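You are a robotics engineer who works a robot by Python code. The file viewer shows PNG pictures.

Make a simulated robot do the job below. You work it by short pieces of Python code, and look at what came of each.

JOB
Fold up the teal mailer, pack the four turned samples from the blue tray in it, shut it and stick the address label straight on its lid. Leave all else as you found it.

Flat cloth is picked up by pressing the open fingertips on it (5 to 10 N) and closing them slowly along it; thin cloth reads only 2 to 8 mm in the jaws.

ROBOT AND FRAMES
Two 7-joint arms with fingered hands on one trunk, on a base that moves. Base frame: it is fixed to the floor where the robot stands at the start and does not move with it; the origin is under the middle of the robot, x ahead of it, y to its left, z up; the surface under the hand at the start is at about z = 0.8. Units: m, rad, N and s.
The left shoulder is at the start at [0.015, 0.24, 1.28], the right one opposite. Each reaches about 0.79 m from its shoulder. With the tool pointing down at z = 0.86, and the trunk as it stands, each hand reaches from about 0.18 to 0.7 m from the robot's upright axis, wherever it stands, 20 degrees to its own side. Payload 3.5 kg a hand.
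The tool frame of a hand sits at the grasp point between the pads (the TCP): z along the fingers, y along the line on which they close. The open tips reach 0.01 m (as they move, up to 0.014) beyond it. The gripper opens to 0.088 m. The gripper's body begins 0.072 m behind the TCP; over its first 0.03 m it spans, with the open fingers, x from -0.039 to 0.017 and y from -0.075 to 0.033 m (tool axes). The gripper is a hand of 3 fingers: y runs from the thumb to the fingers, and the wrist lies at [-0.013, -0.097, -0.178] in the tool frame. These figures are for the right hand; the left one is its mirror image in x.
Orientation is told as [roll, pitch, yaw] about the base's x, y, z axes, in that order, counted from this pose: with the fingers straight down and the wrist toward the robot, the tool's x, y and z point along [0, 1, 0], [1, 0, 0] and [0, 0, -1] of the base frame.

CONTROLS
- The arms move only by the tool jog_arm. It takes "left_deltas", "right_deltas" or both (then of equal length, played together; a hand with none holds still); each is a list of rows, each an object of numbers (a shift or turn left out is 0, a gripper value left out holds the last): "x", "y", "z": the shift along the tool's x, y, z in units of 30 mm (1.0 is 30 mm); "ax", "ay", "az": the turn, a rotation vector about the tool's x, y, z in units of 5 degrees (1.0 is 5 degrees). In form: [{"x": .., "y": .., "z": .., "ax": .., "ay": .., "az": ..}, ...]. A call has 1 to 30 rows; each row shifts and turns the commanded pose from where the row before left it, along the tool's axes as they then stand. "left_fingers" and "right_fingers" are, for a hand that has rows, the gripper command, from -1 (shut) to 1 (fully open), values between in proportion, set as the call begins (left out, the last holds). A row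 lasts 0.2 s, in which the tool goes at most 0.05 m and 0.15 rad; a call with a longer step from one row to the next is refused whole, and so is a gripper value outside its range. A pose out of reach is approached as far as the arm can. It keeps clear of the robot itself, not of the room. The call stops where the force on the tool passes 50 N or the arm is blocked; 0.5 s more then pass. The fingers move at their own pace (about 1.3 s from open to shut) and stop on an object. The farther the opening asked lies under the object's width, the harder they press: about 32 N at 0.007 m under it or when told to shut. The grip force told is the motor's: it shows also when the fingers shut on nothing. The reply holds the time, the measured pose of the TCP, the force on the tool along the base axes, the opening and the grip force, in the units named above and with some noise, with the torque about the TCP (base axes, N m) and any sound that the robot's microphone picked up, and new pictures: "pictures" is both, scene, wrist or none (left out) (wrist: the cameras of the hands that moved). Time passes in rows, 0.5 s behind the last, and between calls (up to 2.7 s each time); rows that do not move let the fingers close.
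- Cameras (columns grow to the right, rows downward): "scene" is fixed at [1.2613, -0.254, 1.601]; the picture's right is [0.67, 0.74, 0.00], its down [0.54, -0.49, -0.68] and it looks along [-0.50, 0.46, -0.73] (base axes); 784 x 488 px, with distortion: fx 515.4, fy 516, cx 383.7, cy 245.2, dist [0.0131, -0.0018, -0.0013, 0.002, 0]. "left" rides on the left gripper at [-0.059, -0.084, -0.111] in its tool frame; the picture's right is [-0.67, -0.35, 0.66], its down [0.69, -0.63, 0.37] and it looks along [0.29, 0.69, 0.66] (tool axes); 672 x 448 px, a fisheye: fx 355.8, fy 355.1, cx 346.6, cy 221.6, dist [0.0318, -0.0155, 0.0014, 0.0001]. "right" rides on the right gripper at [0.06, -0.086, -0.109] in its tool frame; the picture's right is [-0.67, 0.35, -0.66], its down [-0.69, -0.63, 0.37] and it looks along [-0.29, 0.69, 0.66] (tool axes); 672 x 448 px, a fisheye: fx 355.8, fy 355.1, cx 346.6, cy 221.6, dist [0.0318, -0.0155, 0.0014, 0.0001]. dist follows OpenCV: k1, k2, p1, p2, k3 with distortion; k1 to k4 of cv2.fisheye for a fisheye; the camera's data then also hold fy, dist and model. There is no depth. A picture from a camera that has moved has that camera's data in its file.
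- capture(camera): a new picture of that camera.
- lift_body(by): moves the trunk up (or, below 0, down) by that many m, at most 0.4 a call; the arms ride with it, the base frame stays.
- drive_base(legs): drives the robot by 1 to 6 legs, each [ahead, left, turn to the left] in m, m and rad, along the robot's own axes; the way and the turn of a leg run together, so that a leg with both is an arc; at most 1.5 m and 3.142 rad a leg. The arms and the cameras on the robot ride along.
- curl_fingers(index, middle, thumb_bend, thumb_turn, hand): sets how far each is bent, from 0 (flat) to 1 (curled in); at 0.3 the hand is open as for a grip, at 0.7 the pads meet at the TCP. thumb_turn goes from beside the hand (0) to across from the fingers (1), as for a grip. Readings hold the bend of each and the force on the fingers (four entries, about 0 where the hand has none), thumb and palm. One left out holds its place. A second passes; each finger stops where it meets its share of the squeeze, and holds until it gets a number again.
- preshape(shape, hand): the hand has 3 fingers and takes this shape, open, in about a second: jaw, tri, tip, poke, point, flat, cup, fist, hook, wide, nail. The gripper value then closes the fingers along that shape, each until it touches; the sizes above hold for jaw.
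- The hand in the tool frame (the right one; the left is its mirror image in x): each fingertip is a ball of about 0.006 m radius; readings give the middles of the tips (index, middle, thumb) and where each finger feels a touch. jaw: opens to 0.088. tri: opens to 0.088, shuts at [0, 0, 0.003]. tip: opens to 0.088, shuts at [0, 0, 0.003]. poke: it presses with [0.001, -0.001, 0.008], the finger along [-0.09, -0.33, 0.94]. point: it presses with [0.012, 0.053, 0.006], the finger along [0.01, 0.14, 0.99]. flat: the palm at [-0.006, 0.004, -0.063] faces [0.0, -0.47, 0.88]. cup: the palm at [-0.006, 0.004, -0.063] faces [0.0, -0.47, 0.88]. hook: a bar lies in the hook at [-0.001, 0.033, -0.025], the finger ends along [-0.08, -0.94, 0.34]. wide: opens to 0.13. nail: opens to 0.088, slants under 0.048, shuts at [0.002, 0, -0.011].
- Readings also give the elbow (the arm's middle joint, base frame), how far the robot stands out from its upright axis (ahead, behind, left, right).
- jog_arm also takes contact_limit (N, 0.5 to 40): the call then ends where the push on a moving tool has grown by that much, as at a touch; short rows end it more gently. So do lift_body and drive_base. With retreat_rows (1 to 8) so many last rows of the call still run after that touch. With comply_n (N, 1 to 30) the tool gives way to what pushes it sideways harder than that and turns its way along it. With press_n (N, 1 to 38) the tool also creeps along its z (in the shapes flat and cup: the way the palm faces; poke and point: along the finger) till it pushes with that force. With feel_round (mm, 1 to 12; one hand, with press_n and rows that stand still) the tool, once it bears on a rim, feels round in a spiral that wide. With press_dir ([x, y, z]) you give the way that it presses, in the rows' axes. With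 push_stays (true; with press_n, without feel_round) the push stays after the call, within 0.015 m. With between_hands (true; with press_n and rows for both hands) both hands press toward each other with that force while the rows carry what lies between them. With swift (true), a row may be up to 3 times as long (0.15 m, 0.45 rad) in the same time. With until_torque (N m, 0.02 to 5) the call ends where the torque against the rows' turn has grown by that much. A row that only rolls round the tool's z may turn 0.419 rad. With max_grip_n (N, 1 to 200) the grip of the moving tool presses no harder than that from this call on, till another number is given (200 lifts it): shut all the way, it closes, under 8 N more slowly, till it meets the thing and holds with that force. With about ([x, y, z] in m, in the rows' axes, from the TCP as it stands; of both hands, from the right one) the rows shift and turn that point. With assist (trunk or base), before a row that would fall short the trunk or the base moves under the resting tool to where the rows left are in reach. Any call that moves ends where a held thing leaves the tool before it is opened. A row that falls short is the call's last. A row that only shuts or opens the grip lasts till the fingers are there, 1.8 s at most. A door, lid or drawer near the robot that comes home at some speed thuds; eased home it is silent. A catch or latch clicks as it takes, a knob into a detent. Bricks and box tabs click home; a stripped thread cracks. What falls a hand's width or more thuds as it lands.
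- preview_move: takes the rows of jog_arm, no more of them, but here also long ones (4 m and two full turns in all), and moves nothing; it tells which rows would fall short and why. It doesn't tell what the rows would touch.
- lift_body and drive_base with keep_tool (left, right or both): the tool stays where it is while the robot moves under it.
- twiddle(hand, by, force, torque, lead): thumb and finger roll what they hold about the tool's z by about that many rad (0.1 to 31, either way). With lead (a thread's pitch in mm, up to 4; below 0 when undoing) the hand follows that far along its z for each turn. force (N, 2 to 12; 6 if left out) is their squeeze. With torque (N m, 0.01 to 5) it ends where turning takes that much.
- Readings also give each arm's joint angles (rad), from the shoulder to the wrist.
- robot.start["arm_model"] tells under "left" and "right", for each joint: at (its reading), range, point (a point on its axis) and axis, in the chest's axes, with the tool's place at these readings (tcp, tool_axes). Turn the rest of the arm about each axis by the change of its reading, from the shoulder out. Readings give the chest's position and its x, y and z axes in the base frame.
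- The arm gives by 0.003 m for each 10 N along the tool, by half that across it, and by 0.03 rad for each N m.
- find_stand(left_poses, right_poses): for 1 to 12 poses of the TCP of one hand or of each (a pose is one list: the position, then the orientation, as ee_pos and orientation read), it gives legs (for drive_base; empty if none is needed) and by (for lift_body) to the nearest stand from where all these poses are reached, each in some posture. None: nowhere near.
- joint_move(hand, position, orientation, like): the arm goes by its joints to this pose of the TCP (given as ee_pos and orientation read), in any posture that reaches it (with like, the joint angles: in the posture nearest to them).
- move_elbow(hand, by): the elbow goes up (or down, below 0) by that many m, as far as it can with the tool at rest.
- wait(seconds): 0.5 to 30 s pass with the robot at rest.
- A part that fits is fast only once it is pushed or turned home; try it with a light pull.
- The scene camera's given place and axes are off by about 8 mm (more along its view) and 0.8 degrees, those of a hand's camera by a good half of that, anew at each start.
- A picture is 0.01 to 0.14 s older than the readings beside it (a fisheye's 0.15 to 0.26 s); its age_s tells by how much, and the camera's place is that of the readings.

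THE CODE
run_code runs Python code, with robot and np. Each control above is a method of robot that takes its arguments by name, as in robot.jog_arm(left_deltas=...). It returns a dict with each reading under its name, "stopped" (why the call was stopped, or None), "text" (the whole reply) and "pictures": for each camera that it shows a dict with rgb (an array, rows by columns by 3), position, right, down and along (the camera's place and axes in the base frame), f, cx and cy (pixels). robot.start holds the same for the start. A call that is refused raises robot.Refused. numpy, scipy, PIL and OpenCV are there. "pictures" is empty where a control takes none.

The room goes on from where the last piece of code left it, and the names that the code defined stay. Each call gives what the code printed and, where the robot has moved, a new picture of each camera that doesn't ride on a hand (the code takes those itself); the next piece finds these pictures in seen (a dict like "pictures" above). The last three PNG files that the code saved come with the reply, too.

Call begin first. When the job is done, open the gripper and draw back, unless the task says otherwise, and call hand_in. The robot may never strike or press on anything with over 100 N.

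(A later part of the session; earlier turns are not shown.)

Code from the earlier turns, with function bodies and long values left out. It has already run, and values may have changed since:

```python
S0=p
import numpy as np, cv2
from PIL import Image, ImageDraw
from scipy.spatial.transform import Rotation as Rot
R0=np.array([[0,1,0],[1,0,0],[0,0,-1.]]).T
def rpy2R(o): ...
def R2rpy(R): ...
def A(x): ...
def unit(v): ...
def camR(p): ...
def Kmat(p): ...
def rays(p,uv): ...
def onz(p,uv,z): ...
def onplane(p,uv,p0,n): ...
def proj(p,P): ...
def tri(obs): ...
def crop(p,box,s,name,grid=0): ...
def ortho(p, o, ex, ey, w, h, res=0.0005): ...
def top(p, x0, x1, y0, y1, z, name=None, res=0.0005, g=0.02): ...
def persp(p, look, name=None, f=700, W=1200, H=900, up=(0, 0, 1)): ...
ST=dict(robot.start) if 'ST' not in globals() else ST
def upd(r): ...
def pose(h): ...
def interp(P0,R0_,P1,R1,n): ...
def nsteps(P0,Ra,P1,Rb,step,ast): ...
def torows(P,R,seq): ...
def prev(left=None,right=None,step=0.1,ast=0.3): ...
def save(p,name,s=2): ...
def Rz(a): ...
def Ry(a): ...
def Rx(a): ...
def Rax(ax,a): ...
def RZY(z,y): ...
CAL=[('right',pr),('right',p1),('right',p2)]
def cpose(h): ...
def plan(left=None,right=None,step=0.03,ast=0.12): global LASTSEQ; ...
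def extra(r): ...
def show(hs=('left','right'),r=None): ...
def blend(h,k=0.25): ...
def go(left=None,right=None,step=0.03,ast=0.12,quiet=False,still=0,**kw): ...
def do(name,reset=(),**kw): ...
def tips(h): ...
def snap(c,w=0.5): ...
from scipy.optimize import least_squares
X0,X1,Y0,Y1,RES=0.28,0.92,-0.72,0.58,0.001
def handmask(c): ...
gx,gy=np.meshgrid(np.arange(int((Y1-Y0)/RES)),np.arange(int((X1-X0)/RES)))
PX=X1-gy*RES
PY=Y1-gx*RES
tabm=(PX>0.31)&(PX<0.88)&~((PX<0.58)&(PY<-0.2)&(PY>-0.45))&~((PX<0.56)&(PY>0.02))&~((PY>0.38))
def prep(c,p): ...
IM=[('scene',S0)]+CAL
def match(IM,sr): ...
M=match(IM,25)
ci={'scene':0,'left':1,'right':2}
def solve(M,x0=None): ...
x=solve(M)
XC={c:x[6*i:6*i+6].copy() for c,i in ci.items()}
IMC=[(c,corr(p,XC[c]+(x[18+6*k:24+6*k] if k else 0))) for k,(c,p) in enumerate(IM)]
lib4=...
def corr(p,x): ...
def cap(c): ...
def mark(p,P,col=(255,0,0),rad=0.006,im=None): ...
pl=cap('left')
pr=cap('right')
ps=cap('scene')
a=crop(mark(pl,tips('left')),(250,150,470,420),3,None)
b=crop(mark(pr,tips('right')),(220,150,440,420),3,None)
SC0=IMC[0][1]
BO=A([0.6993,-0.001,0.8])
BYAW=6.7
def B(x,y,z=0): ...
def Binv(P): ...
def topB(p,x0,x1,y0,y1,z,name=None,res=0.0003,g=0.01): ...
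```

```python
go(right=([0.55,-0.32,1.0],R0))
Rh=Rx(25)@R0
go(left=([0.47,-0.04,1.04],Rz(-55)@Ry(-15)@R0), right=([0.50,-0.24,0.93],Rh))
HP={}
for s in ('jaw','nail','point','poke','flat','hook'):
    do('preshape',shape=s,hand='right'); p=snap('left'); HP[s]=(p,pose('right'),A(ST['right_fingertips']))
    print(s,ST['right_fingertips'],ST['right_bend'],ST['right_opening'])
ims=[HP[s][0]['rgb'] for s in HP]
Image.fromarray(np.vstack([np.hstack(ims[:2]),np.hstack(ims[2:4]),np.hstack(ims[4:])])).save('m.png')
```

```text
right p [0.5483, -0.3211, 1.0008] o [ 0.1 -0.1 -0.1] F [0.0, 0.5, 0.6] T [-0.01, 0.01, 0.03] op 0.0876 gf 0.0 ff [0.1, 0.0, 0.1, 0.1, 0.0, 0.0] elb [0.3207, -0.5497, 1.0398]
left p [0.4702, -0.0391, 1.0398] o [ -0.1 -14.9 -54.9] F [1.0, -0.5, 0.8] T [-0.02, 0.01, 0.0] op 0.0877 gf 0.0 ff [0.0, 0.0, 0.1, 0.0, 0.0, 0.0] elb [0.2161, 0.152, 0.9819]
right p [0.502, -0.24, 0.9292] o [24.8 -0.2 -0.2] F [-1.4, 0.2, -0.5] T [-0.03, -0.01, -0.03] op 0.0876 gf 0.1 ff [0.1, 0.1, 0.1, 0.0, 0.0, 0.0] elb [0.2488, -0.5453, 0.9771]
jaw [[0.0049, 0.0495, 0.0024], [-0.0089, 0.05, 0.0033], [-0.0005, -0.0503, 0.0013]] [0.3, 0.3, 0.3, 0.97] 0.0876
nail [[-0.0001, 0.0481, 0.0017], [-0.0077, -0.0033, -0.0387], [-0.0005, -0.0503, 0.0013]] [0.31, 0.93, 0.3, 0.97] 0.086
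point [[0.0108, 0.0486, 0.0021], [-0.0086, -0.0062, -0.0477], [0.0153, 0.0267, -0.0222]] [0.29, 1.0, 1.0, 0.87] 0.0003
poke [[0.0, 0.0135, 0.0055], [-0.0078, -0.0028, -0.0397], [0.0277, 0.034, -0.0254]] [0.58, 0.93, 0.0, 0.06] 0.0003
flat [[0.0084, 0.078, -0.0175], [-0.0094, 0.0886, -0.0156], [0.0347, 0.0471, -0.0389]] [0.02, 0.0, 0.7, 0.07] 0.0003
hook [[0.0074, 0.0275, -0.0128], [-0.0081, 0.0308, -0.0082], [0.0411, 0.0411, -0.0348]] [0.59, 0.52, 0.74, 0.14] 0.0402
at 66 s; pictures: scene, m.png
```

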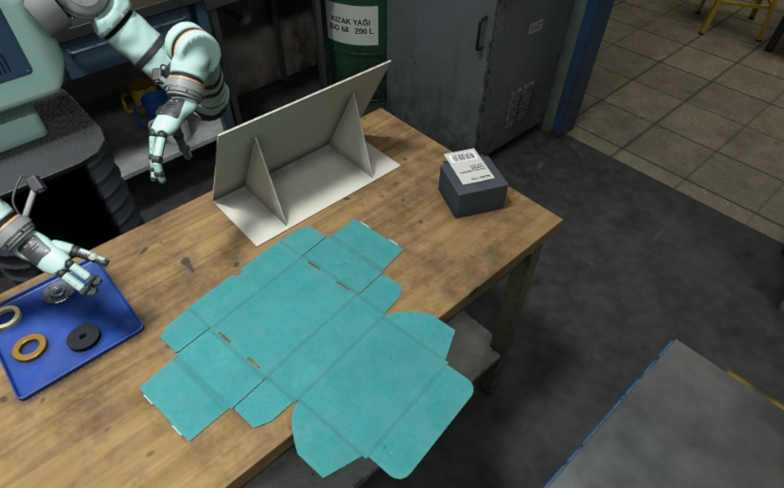

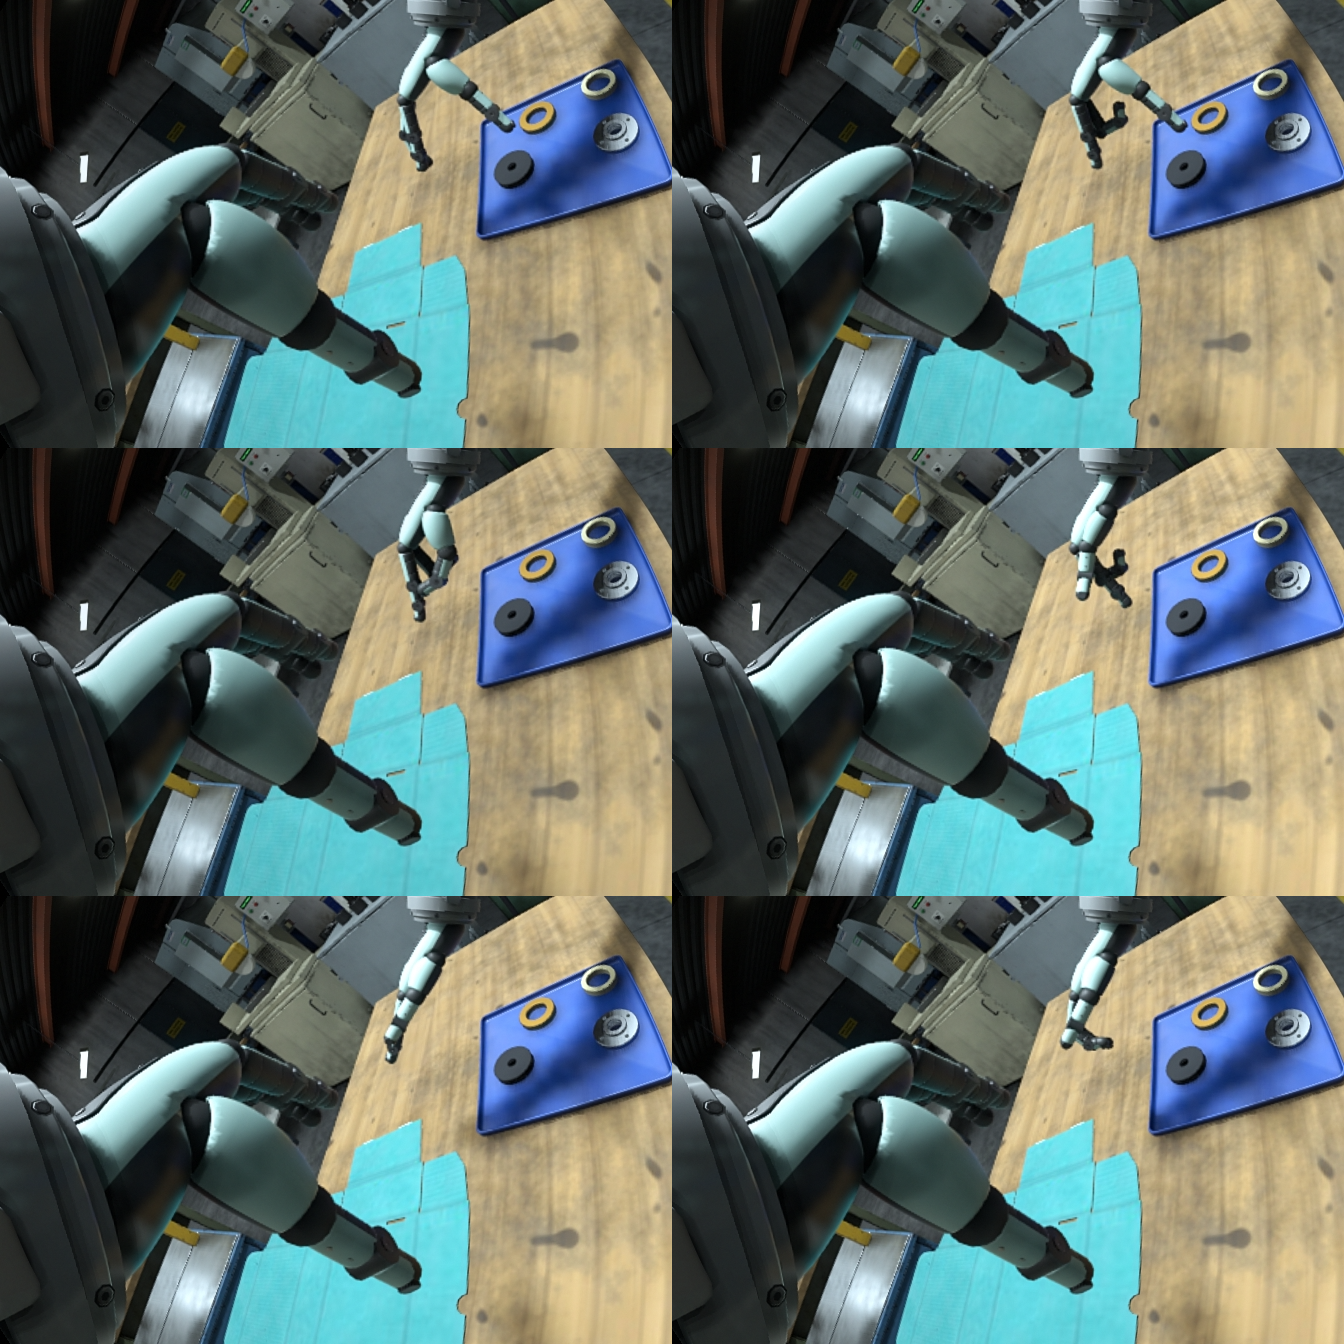

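```python
print(p['position'],rays(p,[470,160]))
do('preshape',shape='jaw',hand='right')
Rh=Rx(35)@R0
go(right=([0.46,-0.13,1.0],Rh))
def side(p,h,name=None,x=0.0):
    P,R=pose(h); res=0.0003
    im=Image.fromarray(ortho(p,P+R@A([x,0.10,-0.13]),-R[:,1],R[:,2],0.18,0.16,res)); d=ImageDraw.Draw(im)
    for y in range(-80,101,10):
        for z in range(-130,31,10):
            u=(0.10-y/1e3)/res; v=(z/1e3+0.13)/res; d.ellipse([u-.7,v-.7,u+.7,v+.7],fill=(255,0,0))
        if y%20==0: d.text((u-8,2),str(y),fill=(255,255,0))
    for z in range(-120,31,20): d.text((2,(z/1e3+0.13)/res-5),str(z),fill=(255,255,0))
    for t in ST[h+'_fingertips']:
        u=(0.10-t[1])/res; v=(t[2]+0.13)/res; d.ellipse([u-20,v-20,u+20,v+20],outline=(255,0,255))
    return np.array(im)
def grip(h,v,n=4,**kw):
    r=upd(robot.jog_arm(**{h+'_deltas':[dict(x=0.0)]*n,h+'_fingers':v},**kw)); extra(r); return r
p=snap('left',1.0); save(p,'l.png')
```

```text
[0.3547 0.0206 1.1243] [[ 0.4026 -0.7032 -0.586 ]]
right p [0.4615, -0.1299, 0.9986] o [34.7 -0.1  0.1] F [-0.4, 0.0, -0.3] T [0.0, -0.03, -0.01] op 0.0827 gf 0.1 ff [0.0, 0.0, 0.0, 0.1, 0.0, 0.0] elb [0.2849, -0.4751, 0.9931]
at 69 s; pictures: scene, l.png
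```

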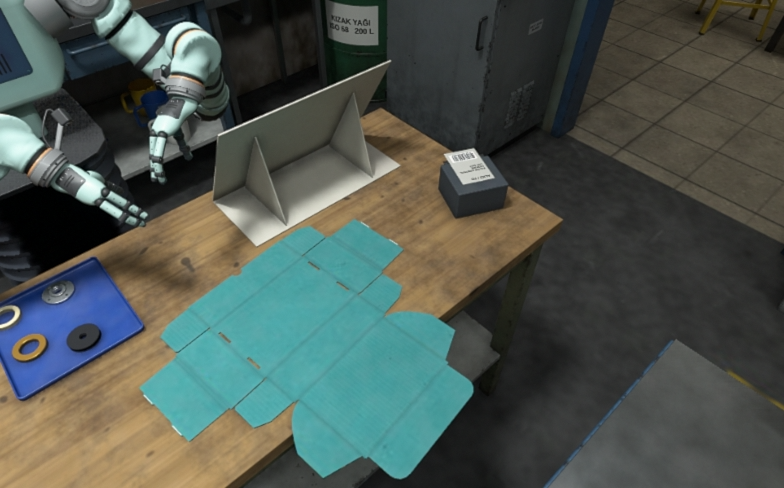

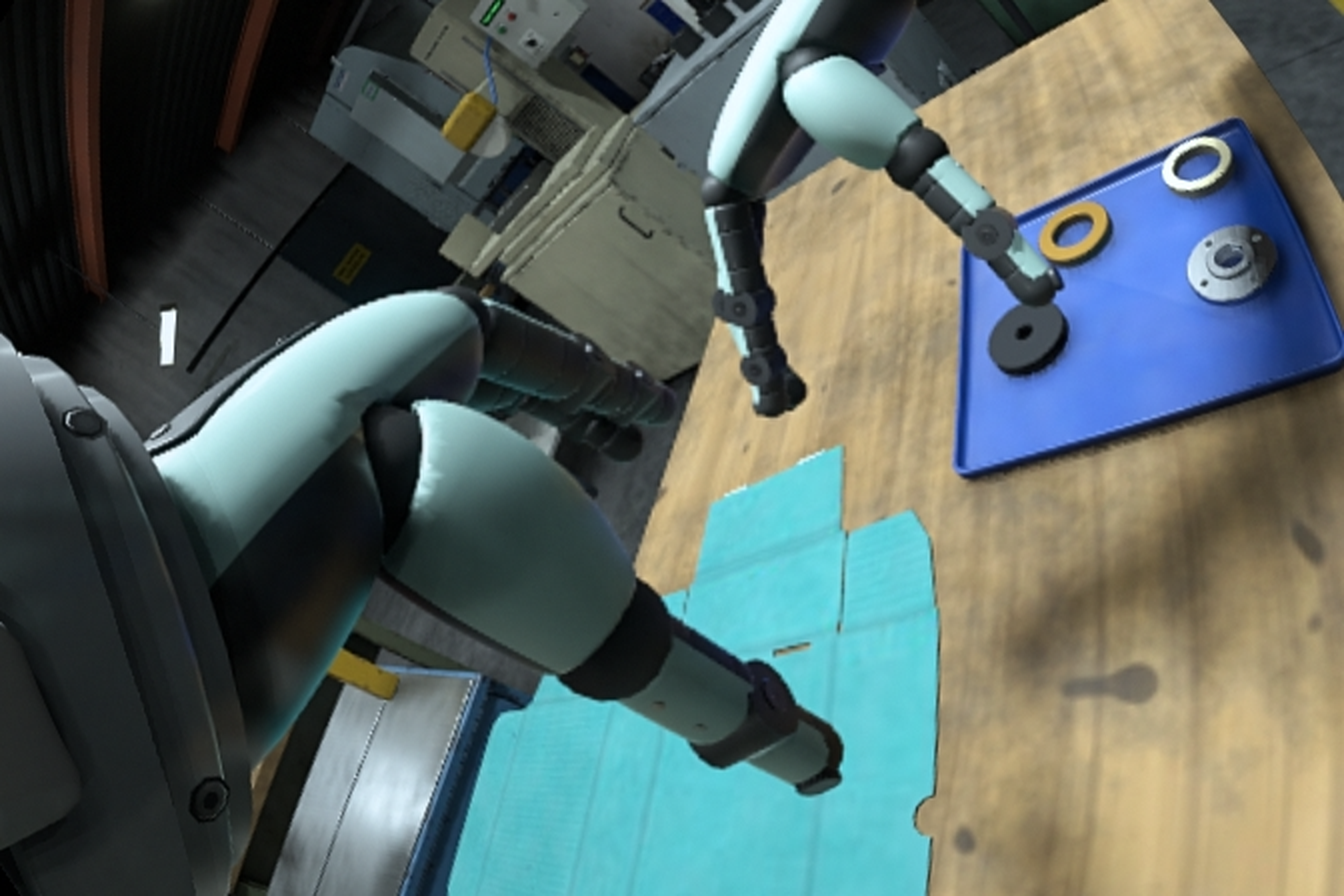

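```python
ims=[]
def rec(tag):
    p=snap('left',1.0); print(tag,ST['right_fingertips'],ST['right_bend'],ST['right_opening']); ims.append(side(p,'right'))
rec('jaw'); grip('right',-1,8); rec('jaw shut')
do('preshape',shape='nail',hand='right'); grip('right',0.0,6); rec('nail 0')
grip('right',-0.6,6); rec('nail -.6'); grip('right',-1,6); rec('nail -1')
do('preshape',shape='point',hand='right'); rec('point')
do('preshape',shape='poke',hand='right'); rec('poke')
do('preshape',shape='flat',hand='right'); rec('flat')
do('preshape',shape='wide',hand='right'); rec('wide')
Image.fromarray(np.vstack([np.hstack(ims[:2]),np.hstack(ims[2:4])])).save('m1.png')
Image.fromarray(np.vstack([np.hstack(ims[4:6]),np.hstack(ims[6:8])])).save('m2.png')
```

```text
jaw [[0.0053, 0.0494, 0.0023], [-0.0091, 0.0499, 0.0025], [0.0013, -0.0503, 0.0009]] [0.3, 0.3, 0.34, 0.99] 0.0827
jaw shut [[0.0051, 0.0215, 0.0029], [-0.008, -0.0085, -0.0032], [0.0013, 0.0212, -0.0097]] [0.56, 0.76, 0.78, 1.0] 0.0017
nail 0 [[-0.001, 0.0277, -0.0113], [-0.0071, -0.0031, -0.0392], [-0.0001, -0.0285, -0.0111]] [0.57, 0.93, 0.38, 1.0] 0.0442
nail -.6 [[0.0023, 0.0155, -0.0099], [-0.0067, -0.0033, -0.04], [0.0026, -0.015, -0.0113]] [0.72, 0.93, 0.5, 1.0] 0.017
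nail -1 [[0.0038, 0.0012, -0.0104], [-0.0069, -0.0015, -0.0497], [0.0021, -0.0052, -0.0121]] [0.77, 1.0, 0.55, 1.0] 0.0
point [[0.0121, 0.0534, 0.0], [-0.0083, -0.0065, -0.0482], [0.0138, 0.026, -0.0229]] [0.29, 1.0, 0.99, 0.88] 0.0
poke [[0.0014, -0.0019, 0.0018], [-0.0064, -0.003, -0.0388], [0.0049, -0.0029, -0.0331]] [0.72, 0.93, 1.0, 1.0] 0.0
flat [[0.0097, 0.0804, -0.0202], [-0.0092, 0.0893, -0.0162], [0.0342, 0.048, -0.0395]] [0.01, 0.0, 0.32, 0.0] 0.0809
wide [[0.0052, 0.0696, -0.0115], [-0.009, 0.0719, -0.0108], [-0.0004, -0.0708, -0.0134]] [0.13, 0.15, 0.0, 1.0] 0.1296
at 100 s; pictures: scene, m1.png, m2.png
```

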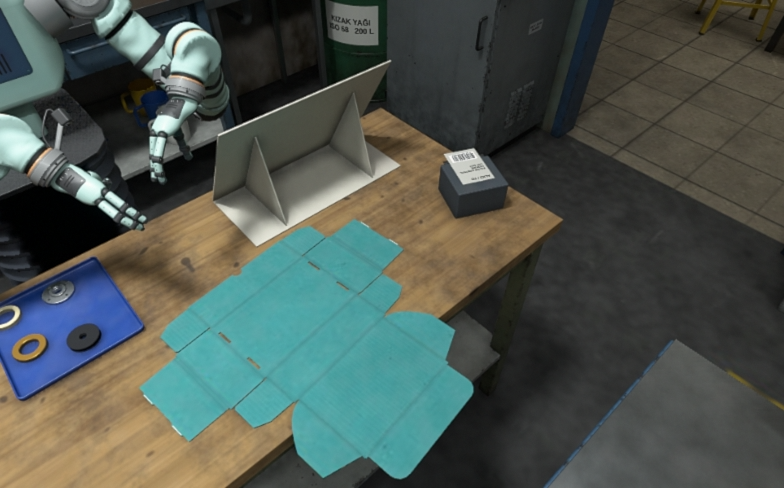

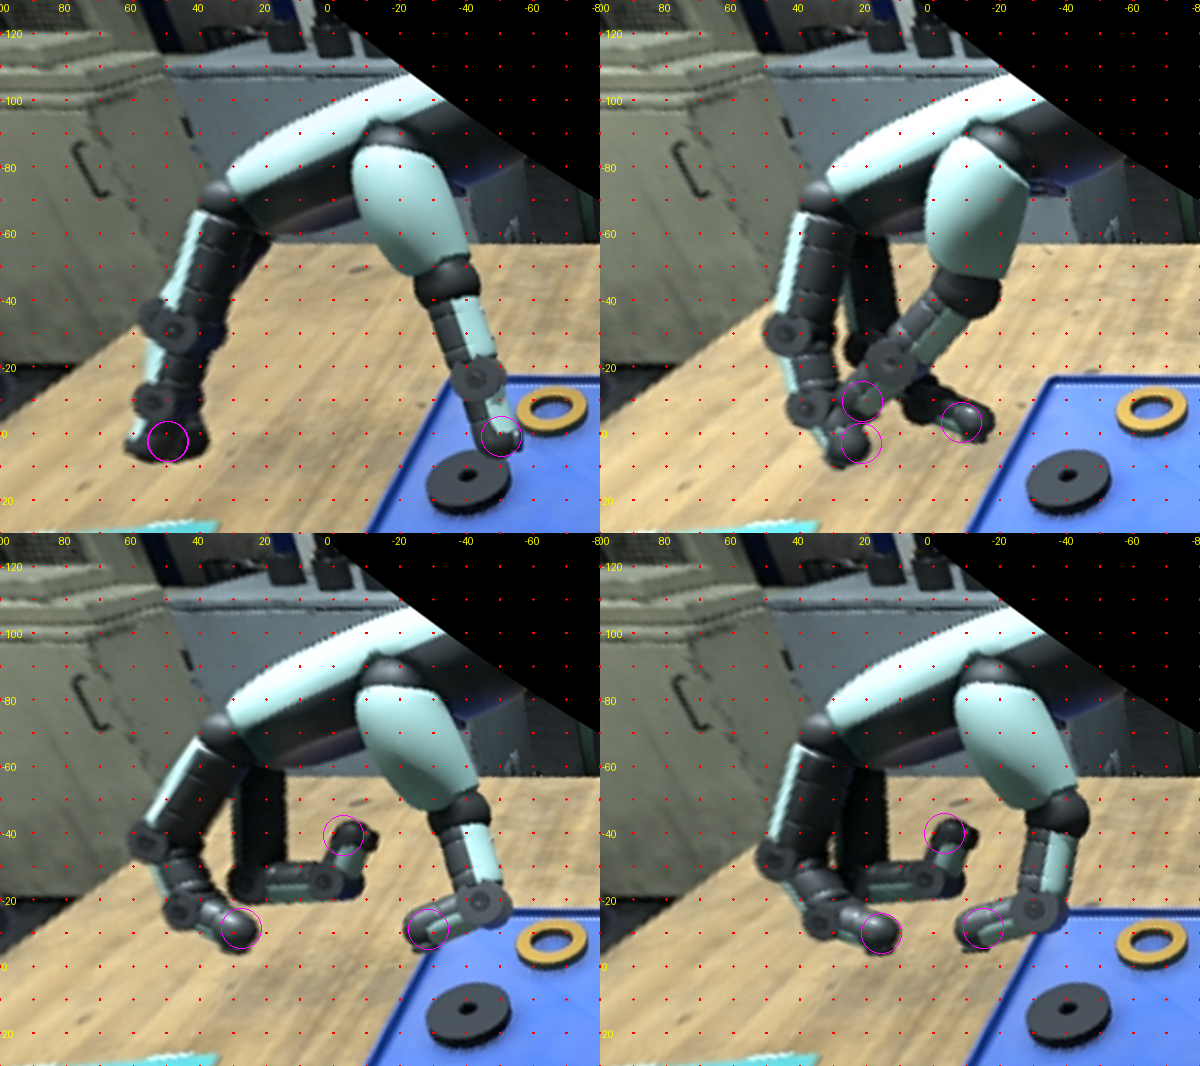

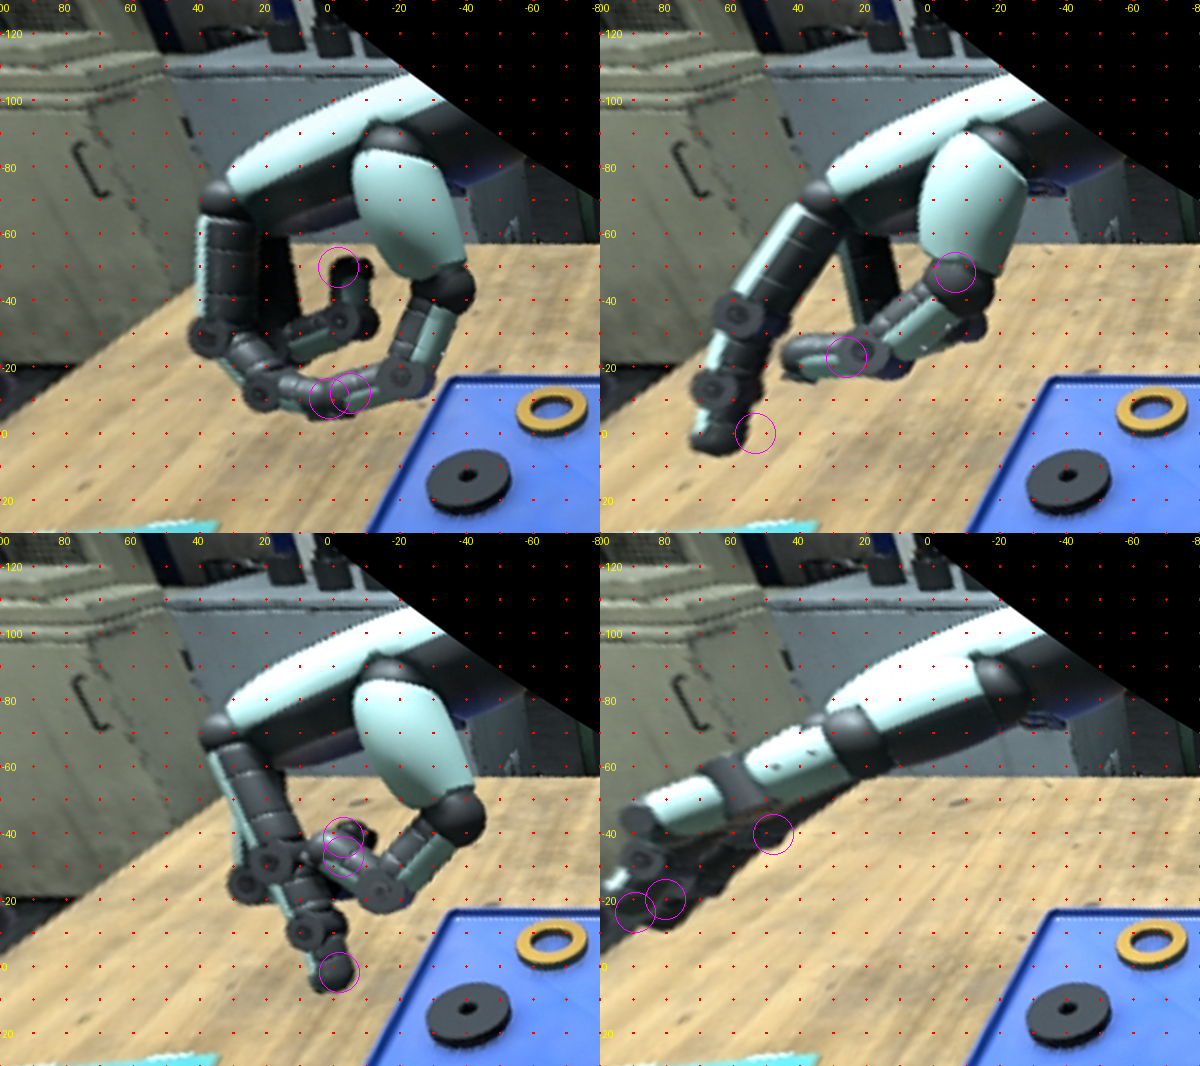

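```python
lib5=r'''
from scipy.optimize import least_squares
AM=robot.start['arm_model']
def chest(): return A(ST['chest position']),A(ST['chest axes']).T
def fk(h,q,ch=None):
    m=AM[h]; R=np.eye(3); t=np.zeros(3); pts=[]
    for i in range(7):
        p=A(m['point'][i]); pts.append(R@p+t)
        Ri=Rot.from_rotvec(unit(m['axis'][i])*(q[i]-m['at'][i])).as_matrix()
        t=t+R@(p-Ri@p); R=R@Ri
    c,C=ch or chest()
    return c+C@(R@A(m['tcp'])+t), C@R@A(m['tool_axes']).T, c+A(pts)@C.T
def ik(h,P,R,q0=None,ch=None,w=0.003):
    q0=A(ST[h+'_joint angles'] if q0 is None else q0); lo,hi=A(AM[h]['range']).T
    def f(q):
        p,Q,_=fk(h,q,ch); return np.r_[p-P,0.2*Rot.from_matrix(Q.T@R).as_rotvec(),w*(q-q0)]
    s=least_squares(f,np.clip(q0,lo+.03,hi-.03),bounds=(lo+.02,hi-.02)); e=f(s.x)
    return s.x,np.linalg.norm(e[:3]),np.linalg.norm(e[3:6])/0.2
_s=np.linspace(0,1,28); STAND=A([[0.345+0.155*a,0.04+0.42*b,0.8+0.265*a] for a in _s for b in np.linspace(0,1,40)])
def standclear(h,q=None,ch=None):
    P,R,J=fk(h,ST[h+'_joint angles'] if q is None else q,ch); sx=1 if h=='right' else -1
    segs=[(J[1],J[3],.055),(J[3],J[4],.055),(J[4],J[5],.05),(J[5],J[6],.05),(J[6],P+R@A([-.013*sx,-.055,-.12]),.045),(P+R@A([.06*sx,-.086,-.109]),P+R@A([.06*sx,-.1,-.12]),.025),(P+R@A([0,0,-.08]),P,.05)]
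    out=9
    for a,b,r in segs:
        X=a+np.linspace(0,1,10)[:,None]*(b-a); out=min(out,np.linalg.norm(X[:,None]-STAND[None],axis=2).min()-r)
    return round(float(out),3)
# mailer model, mm, flat coordinates; hinge = (parent, point, axis) so that a positive angle folds up
def mir(P,s): return [(x,y*s) for x,y in P]
PAN={'base':(None,None,None,[(-77.5,-121),(77.5,-121),(77.5,121),(-77.5,121)]),
 'F':('base',(-77.5,0),(0,1),[(-77.5,-117),(-151,-117),(-151,-10),(-143,-7),(-141,0),(-143,7),(-151,10),(-151,117),(-77.5,117)]),
 'K':('base',(77.5,0),(0,-1),[(77.5,-117),(150.5,-117),(150.5,117),(77.5,117)]),
 'lid':('K',(150.5,0),(0,-1),[(150.5,-108),(301,-108),(301,108),(150.5,108)]),
 'tuck':('lid',(301,0),(0,-1),[(301,-104),(347,-104),(362,-98),(369,-82),(369,82),(362,98),(347,104),(301,104)])}
for n,s in(('L',1),('R',-1)):
    PAN['eF'+n]=('F',(0,117*s),(s,0),mir([(-80.5,117),(-80.5,186),(-85,190),(-132,190),(-145,166),(-148.5,117)],s))
    PAN['eK'+n]=('K',(0,117*s),(s,0),mir([(80.5,117),(80.5,186),(85,190),(132,190),(145,166),(148,117)],s))
    PAN['o'+n]=('base',(0,121*s),(s,0),mir([(-78.5,121),(-78.5,193),(78.5,193),(78.5,121)],s))
    PAN['s'+n]=('o'+n,(0,193*s),(s,0),mir([(-75,193),(-75,200),(75,200),(75,193)],s))
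    PAN['i'+n]=('s'+n,(0,200*s),(s,0),mir([(-75,200),(-72,270.5),(-54,270.5),(-54,273.5),(-28,273.5),(-28,270.5),(28,270.5),(28,273.5),(54,273.5),(54,270.5),(72,270.5),(75,200)],s))
    PAN['d'+n]=('lid',(0,108*s),(s,0),mir([(151.5,108),(154,121),(160,134),(170,144),(190,159),(216,172),(273,172),(295,108)],s))
ANG={k:0.0 for k in PAN if k!='base'}
def pT(n,ang):
    par,p,ax,_=PAN[n]
    if par is None: return np.eye(3),np.zeros(3)
    Rp,tp=pT(par,ang); p=A([p[0],p[1],1.0])/1000; Ri=Rax([ax[0],ax[1],0],ang[n])
    return Rp@Ri,tp+Rp@(p-Ri@p)
def PP_(n,x,y,z=1.0,bp=None,**kw):
    # world place of the flat point (x,y,z mm; z=1 is the mid plane) of panel n
    ang={**ANG,**kw}; R,t=pT(n,ang); o,yaw=bp or (BO,BYAW)
    return o+Rz(yaw)@(R@A([x,y,z])/1000+t)
def polys(ang=None,bp=None):
    ang={**ANG,**(ang or {})}; o,yaw=bp or (BO,BYAW); out={}; Q=Rz(yaw)
    for n in PAN:
        R,t=pT(n,ang); V=np.c_[A(PAN[n][3]),np.ones(len(PAN[n][3]))]/1000
        out[n]=o+(V@R.T+t)@Q.T
    return out
def over(p,name=None,s=2,box=None,ang=None,bp=None,pts=None,only=None,draw=True):
    H,W=p['rgb'].shape[:2]; box=box or (0,0,W,H); im=crop(p,box,s,None,grid=20 if s>=2.5 else 0); d=ImageDraw.Draw(im)
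    for n,V in polys(ang,bp).items():
        if not draw or (only and n not in only): continue
        V=np.r_[V,V[:1]]; X=np.concatenate([np.linspace(a,b,8) for a,b in zip(V[:-1],V[1:])])
        uv=(proj(p,X)-box[:2]+0.5)*s; d.line([tuple(u) for u in uv],fill=(255,40,40),width=1)
    if pts is not None:
        for X in A(pts).reshape(-1,3):
            u,v=(proj(p,X)-box[:2]+0.5)*s; rr=0.006*p['f']/np.linalg.norm(X-p['position'])*s; d.ellipse([u-rr,v-rr,u+rr,v+rr],outline=(255,255,0))
    if name: im.save(name)
    return im
def B(x,y,z=0): return BO+Rz(BYAW)@A([x,y,z])
def Bm(x,y,z=0): return B(x/1e3,y/1e3,z/1e3)
def Binv(P): return (A(P)-BO)@Rz(BYAW)
def grip(h,v,n=4,**kw):
    r=upd(robot.jog_arm(**{h+'_deltas':[dict(x=0.0)]*n,h+'_fingers':v},**kw)); extra(r); return r
'''
open('lib5.py','w').write(lib5); exec(lib5)
for h in('left','right'):
    P,R,J=fk(h,ST[h+'_joint angles']); print(h,P,pose(h)[0],J[3],ST[h+'_elbow'],standclear(h)); print(J)
over(SC0,'s.png',2.5,(120,190,520,488))
for x in (0.7,0.75,0.8,0.85):
    print(x,[np.round(ik('right',A([x,-0.35,0.82]),Rz(yw)@Ry(pt)@R0)[1:],3).tolist() for yw,pt in((0,0),(45,0),(90,0),(0,-30),(60,-30),(90,-45))])
```

```text
left [ 0.4695 -0.0385  1.0415] [ 0.4707 -0.0397  1.0405] [0.2157 0.1535 0.9793] [0.215, 0.149, 0.9808] 0.029
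[[ 0.0825 -0.0488  1.2182]
 [ 0.0905  0.0181  1.2191]
 [ 0.12    0.0589  1.1441]
 [ 0.2157  0.1535  0.9793]
 [ 0.2906  0.1378  1.0371]
 [ 0.3996  0.0828  1.1883]
 [ 0.4246  0.0474  1.1544]]
right [ 0.4602 -0.1291  1.001 ] [ 0.4618 -0.1302  0.9983] [ 0.2906 -0.4765  0.9919] [0.2887, -0.4769, 0.9934] 0.119
[[ 0.082  -0.3948  1.2186]
 [ 0.0953 -0.4607  1.2224]
 [ 0.1496 -0.4727  1.1512]
 [ 0.2906 -0.4765  0.9919]
 [ 0.3288 -0.3961  1.0276]
 [ 0.3632 -0.2411  1.1397]
 [ 0.3964 -0.2159  1.1036]]
0.7 [[0.0, 0.001], [0.001, 0.004], [0.034, 0.157], [0.0, 0.001], [0.01, 0.042], [0.061, 0.298]]
0.75 [[0.012, 0.035], [0.028, 0.102], [0.061, 0.266], [0.0, 0.001], [0.037, 0.143], [0.085, 0.399]]
0.8 [[0.047, 0.124], [0.061, 0.199], [0.091, 0.369], [0.025, 0.009], [0.068, 0.236], [0.111, 0.497]]
0.85 [[0.085, 0.2], [0.097, 0.284], [0.122, 0.464], [0.068, 0.024], [0.102, 0.319], [0.14, 0.589]]
at 100 s; pictures: s.png
```

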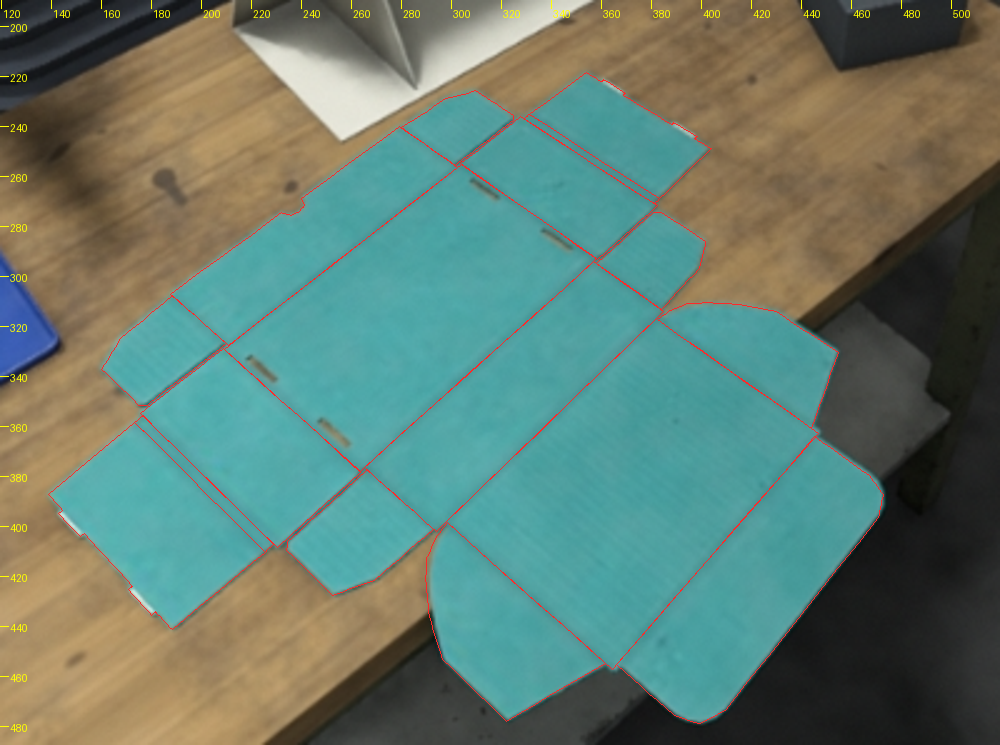

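```python
do('preshape',shape='jaw',hand='right')
go(left=([0.42,-0.04,1.04],R0), right=([0.46,-0.36,0.98],R0))
go(right=([0.44,-0.44,0.96],Rz(10)@Ry(20)@R0)); pa=snap('right')
go(right=([0.36,-0.42,0.93],Rz(20)@Ry(0)@R0)); pb=snap('right')
TRAY0=[pa,pb,SC0,IMC[1][1]]
a=top(pa,0.28,0.60,-0.47,-0.18,0.812,None,res=0.0005); b=top(pb,0.28,0.60,-0.47,-0.18,0.812,None,res=0.0005)
c=top(SC0,0.28,0.60,-0.47,-0.18,0.812,None,res=0.0005); d=top(IMC[1][1],0.28,0.60,-0.47,-0.18,0.812,None,res=0.0005)
Image.fromarray(np.vstack([np.hstack([a,b]),np.hstack([c,d])])).save('m.png')
```

```text
>> left hand out of reach, approached as far as the arm can: row 9 (row 9: joint 4, 6 at its end (1 is at the shoulder); short by 0.006 m and 0.105 rad)
left p [0.4281, -0.0405, 1.0407] o [-0.8 -1.6 -6.2] F [0.1, -0.1, -0.1] T [0.0, -0.02, -0.01] op 0.0877 gf 0.1 ff [0.0, 0.0, 0.0, 0.0, 0.0, 0.0] elb [0.243, 0.1469, 0.9937]
right p [0.4601, -0.3604, 0.9798] o [ 0.   0.1 -0.2] F [-0.2, -0.7, 0.0] T [-0.03, -0.04, 0.0] op 0.0807 gf 0.0 ff [0.1, 0.1, 0.0, 0.1, 0.0, 0.0] elb [0.269, -0.6115, 1.0231]
right p [0.4397, -0.4409, 0.9587] o [ 0.2 19.7 10.1] F [0.7, -0.3, 0.0] T [-0.01, -0.03, 0.0] op 0.0807 gf 0.0 ff [0.0, 0.1, 0.1, 0.0, 0.0, 0.0] elb [0.2411, -0.6661, 1.0552]
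  >> right hand out of reach, approached as far as the arm can: row 4 (row 4: joint 4 at its end (1 is at the shoulder); short by 0.018 m and 0.087 rad)
right p [0.3756, -0.4243, 0.935] o [ 0.3  4.6 17.9] F [-0.3, -0.6, 0.6] T [0.0, 0.01, 0.0] op 0.0807 gf 0.1 ff [0.0, 0.0, 0.0, 0.0, 0.1, 0.0] elb [0.1251, -0.6375, 0.9722]
at 111 s; pictures: scene, m.png
```

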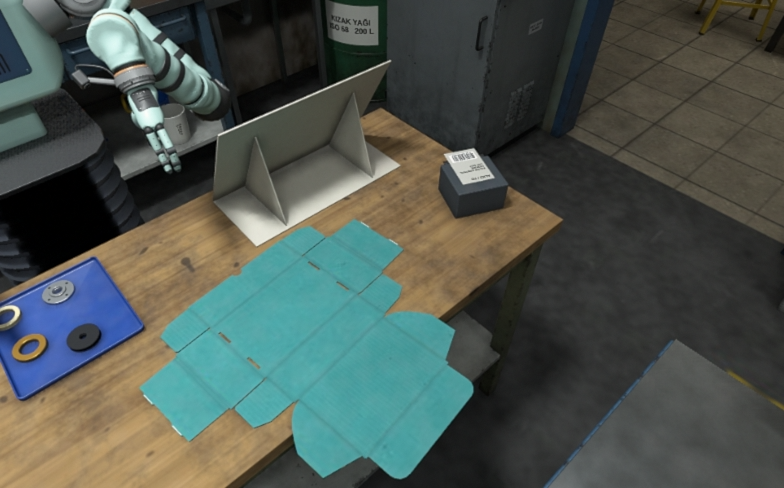

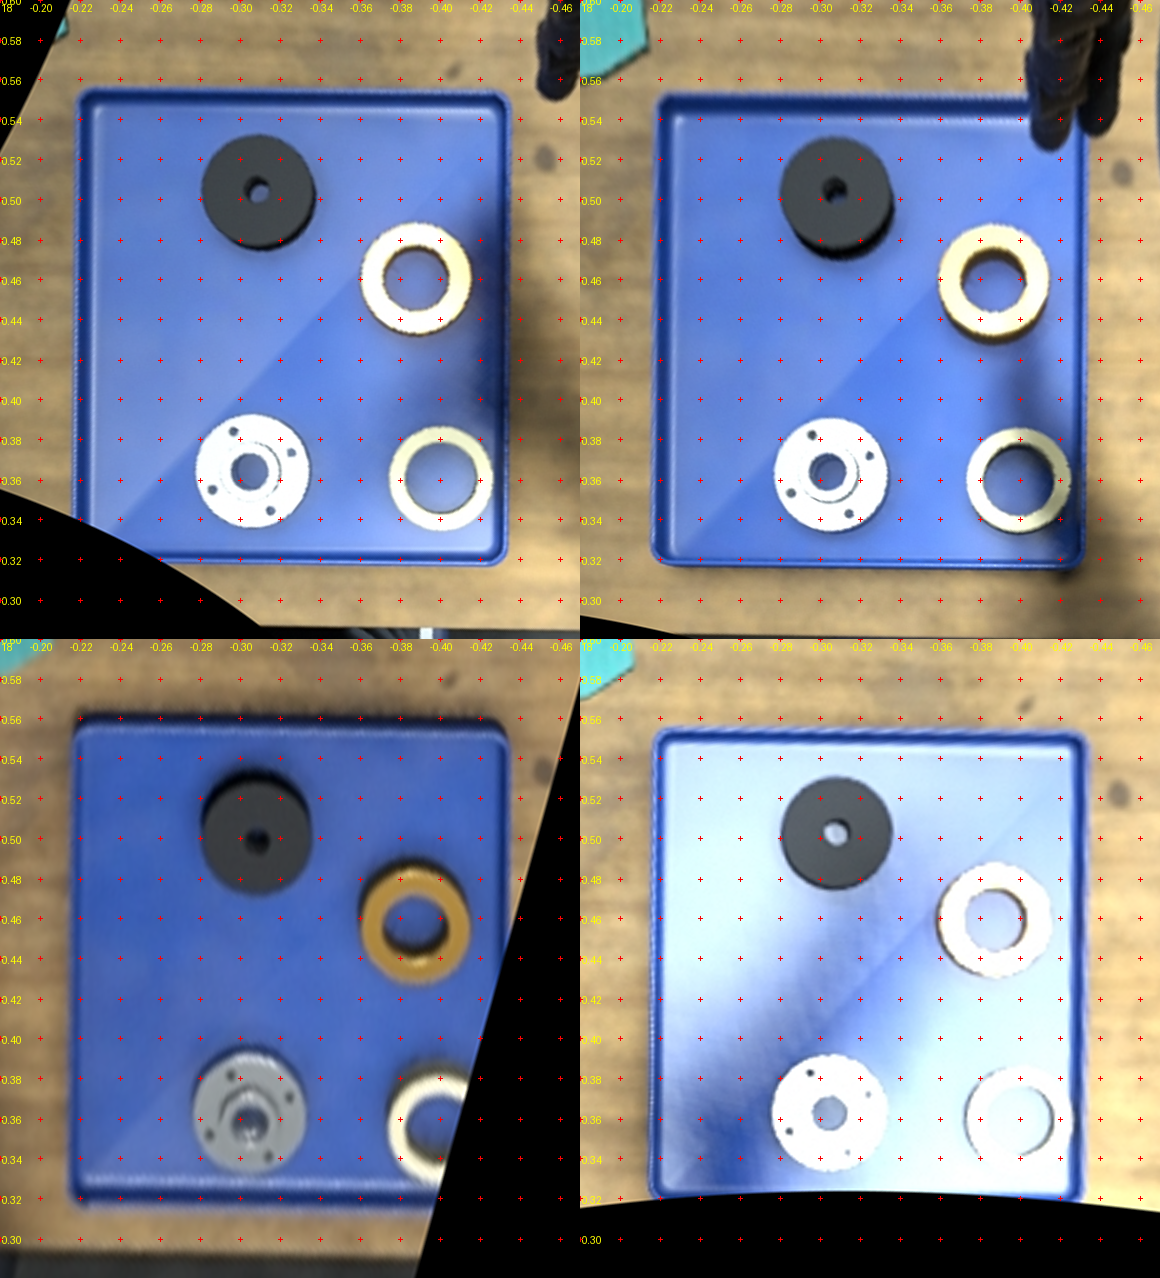

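```python
TRAY_HOME=dict(c=(0.4365,-0.324),yaw=0)
go(right=([0.45,-0.36,0.96],R0),left=([0.44,-0.04,1.02],R0))
do('lift_body',by=0.05)
do('drive_base',legs=[[0.0,-0.11,0]]); print(ST['robot x, y, heading'],ST['chest position']); show()
grip('right',1.0)
go(left=([0.42,-0.02,1.0],R0))
Rp=Rz(5)@R0
go(right=[([0.4365,-0.19,0.90],Rp),([0.4365,-0.19,0.8125],Rp)]); print(tips('right'))
r=go(right=([0.4365,-0.23,0.8125],Rp),step=0.003,contact_limit=10); print(tips('right'))
save(snap('right'),'r.png',1.5)
```

```text
left p [0.4376, -0.0405, 1.0217] o [0.2 0.1 0.1] F [-0.3, -0.3, 0.2] T [0.02, 0.0, 0.01] op 0.0877 gf 0.1 ff [0.0, 0.0, 0.0, 0.0, 0.0, 0.1] elb [0.2494, 0.1591, 1.0043]
right p [0.45, -0.3599, 0.9596] o [-0.3 -0.2 -0.3] F [0.0, -0.7, -0.6] T [-0.01, -0.03, 0.01] op 0.0807 gf 0.0 ff [0.0, 0.0, 0.1, 0.0, 0.1, 0.0] elb [0.2159, -0.5501, 0.9614]
[0.0493, -0.3343, 0.001] [0.0315, -0.3377, 1.271]
left p [0.4382, -0.1534, 1.0711] o [0.4 0.1 0.2] F [0.5, 0.0, -1.0] T [0.01, 0.0, 0.01] op 0.0877 gf 0.0 ff [0.0, 0.1, 0.1, 0.1, 0.0, 0.1] elb [0.2673, 0.1348, 1.2148]
right p [0.4509, -0.475, 1.0109] o [ 0.1 -0.1  0. ] F [-0.3, -0.9, 0.4] T [0.01, -0.02, -0.02] op 0.0807 gf 0.0 ff [0.1, 0.0, 0.0, 0.0, 0.0, 0.0] elb [0.213, -0.6636, 1.0148]
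left p [0.4189, -0.0185, 1.0001] o [-0.1  0.   0.1] F [-0.1, -0.5, 0.0] T [-0.01, -0.01, -0.03] op 0.0877 gf 0.1 ff [0.0, 0.0, 0.0, 0.0, 0.0, 0.1] elb [0.1355, 0.2008, 1.2532]
right p [0.4387, -0.1864, 0.8136] o [0.1 0.2 5. ] F [-0.6, 0.2, -0.3] T [-0.02, 0.0, 0.01] op 0.0807 gf 0.1 ff [0.0, 0.1, 0.1, 0.0, 0.1, 0.0] elb [0.3047, -0.4778, 1.0906]
[[ 0.4863 -0.177   0.8118]
 [ 0.4898 -0.1908  0.8105]
 [ 0.3893 -0.1911  0.8131]]
right p [0.4339, -0.2276, 0.8112] o [0.1 0.3 5. ] F [0.2, 2.3, -0.2] T [0.02, 0.06, -0.01] op 0.0794 gf 0.1 ff [0.1, 1.1, 0.1, 0.0, 1.2, 0.0] elb [0.3128, -0.5196, 1.0834]
[[ 0.4815 -0.2182  0.8093]
 [ 0.485  -0.232   0.808 ]
 [ 0.387  -0.2328  0.8096]]
at 132 s; pictures: scene, r.png
```

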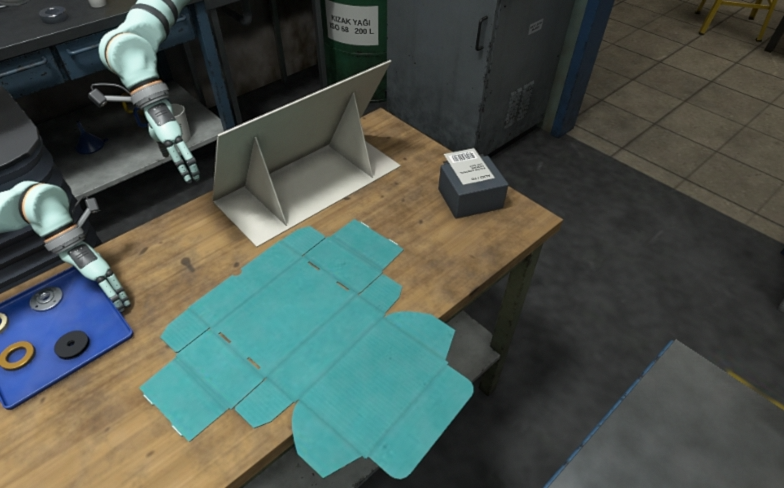

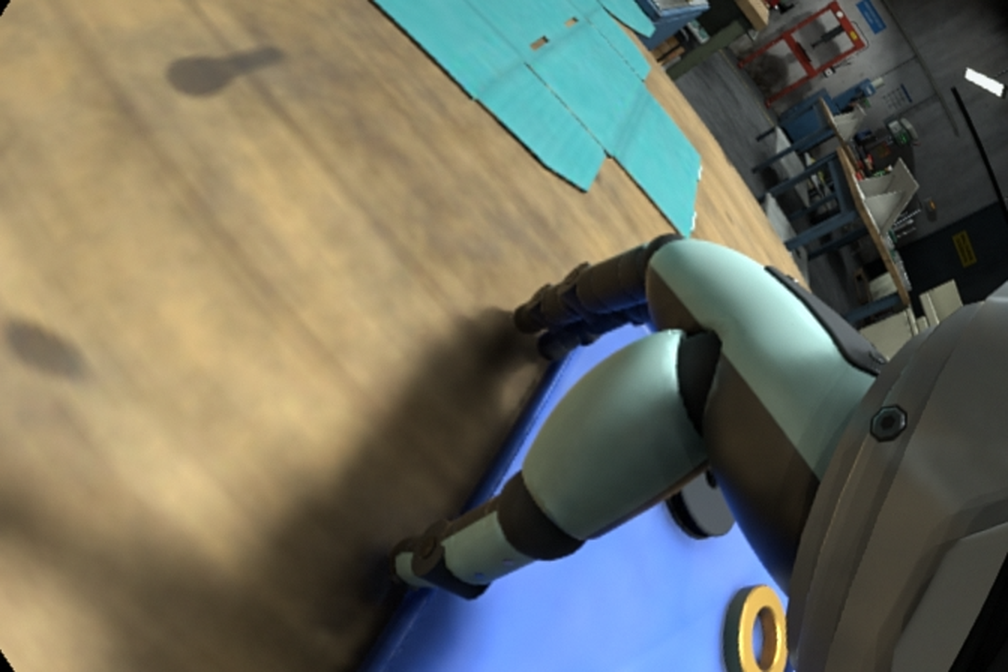

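```python
r=go(right=([0.4365,-0.476,0.8135],Rp),step=0.01); print(tips('right'))
go(right=[([0.4365,-0.46,0.815],Rp),([0.4365,-0.46,0.90],Rp),([0.44,-0.62,0.97],Rz(10)@Ry(15)@R0)])
p=snap('right'); top(p,0.25,0.92,-0.78,-0.3,0.812,'top.png',res=0.0007)
```

```text
right p [0.435, -0.475, 0.8126] o [0.1 0.2 5.2] F [-0.9, 2.7, 1.0] T [0.01, -0.03, 0.03] op 0.076 gf 0.1 ff [0.0, 1.4, 0.1, 0.0, 0.9, 0.0] elb [0.2961, -0.7441, 1.1352]
[[ 0.4826 -0.4655  0.8108]
 [ 0.4861 -0.4793  0.8095]
 [ 0.3896 -0.4779  0.8121]]
right p [0.4363, -0.6195, 0.9699] o [-0.2 14.9  9.9] F [-0.4, 0.4, 0.0] T [0.04, 0.0, 0.02] op 0.0807 gf 0.0 ff [0.0, 0.1, 0.1, 0.0, 0.0, 0.0] elb [0.23, -0.8366, 1.3024]
at 142 s; pictures: scene, top.png
```

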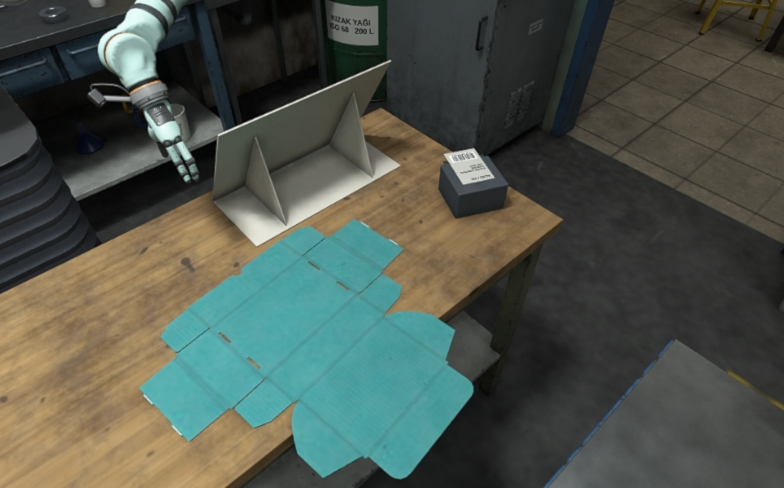

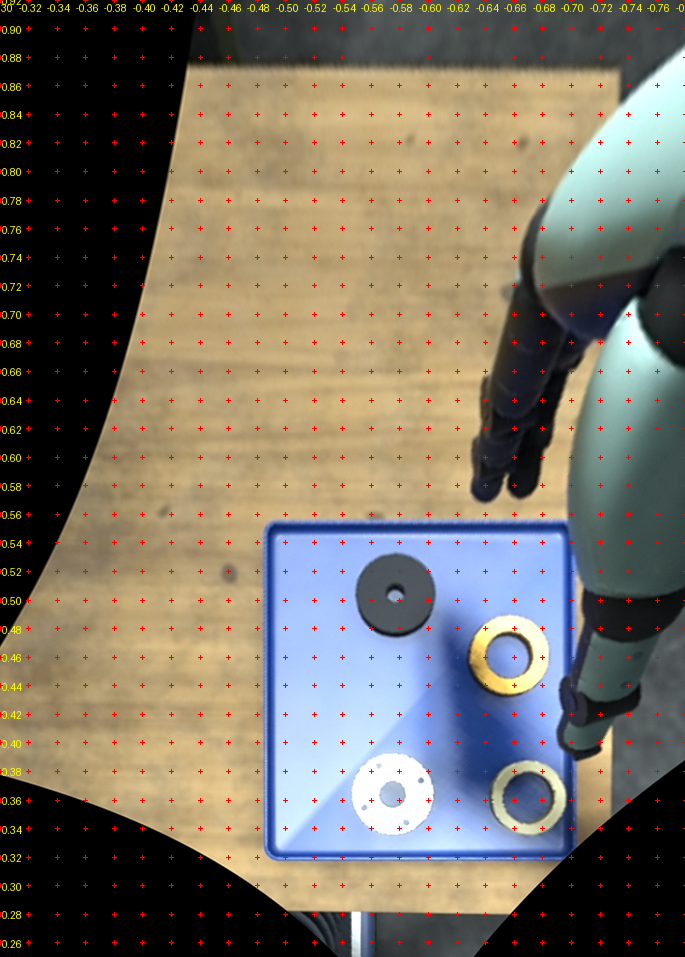

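```python
Rq=Rz(95)@R0
prev(right=[([0.36,-0.60,0.93],Rq),([0.298,-0.60,0.88],Rq),([0.298,-0.60,0.8135],Rq),([0.615,-0.60,0.8135],Rq)])
print(ST['right_joint angles'])
```

```text
right hand would fall short: row 12 (row 12: the arm is stretched; short by 0.044 m and 0.0 rad; the last pose is in reach with the trunk moved by -0.15 m; with assist the robot looks for a place from which the rows are in reach)
right fingertips at the last pose, as now bent (base frame): [[0.605, -0.55, 0.811], [0.619, -0.548, 0.81], [0.618, -0.648, 0.812]]
[1.199, 1.445, -1.571, 2.159, 1.285, -1.023, 1.316]
at 145 s; pictures: scene
```

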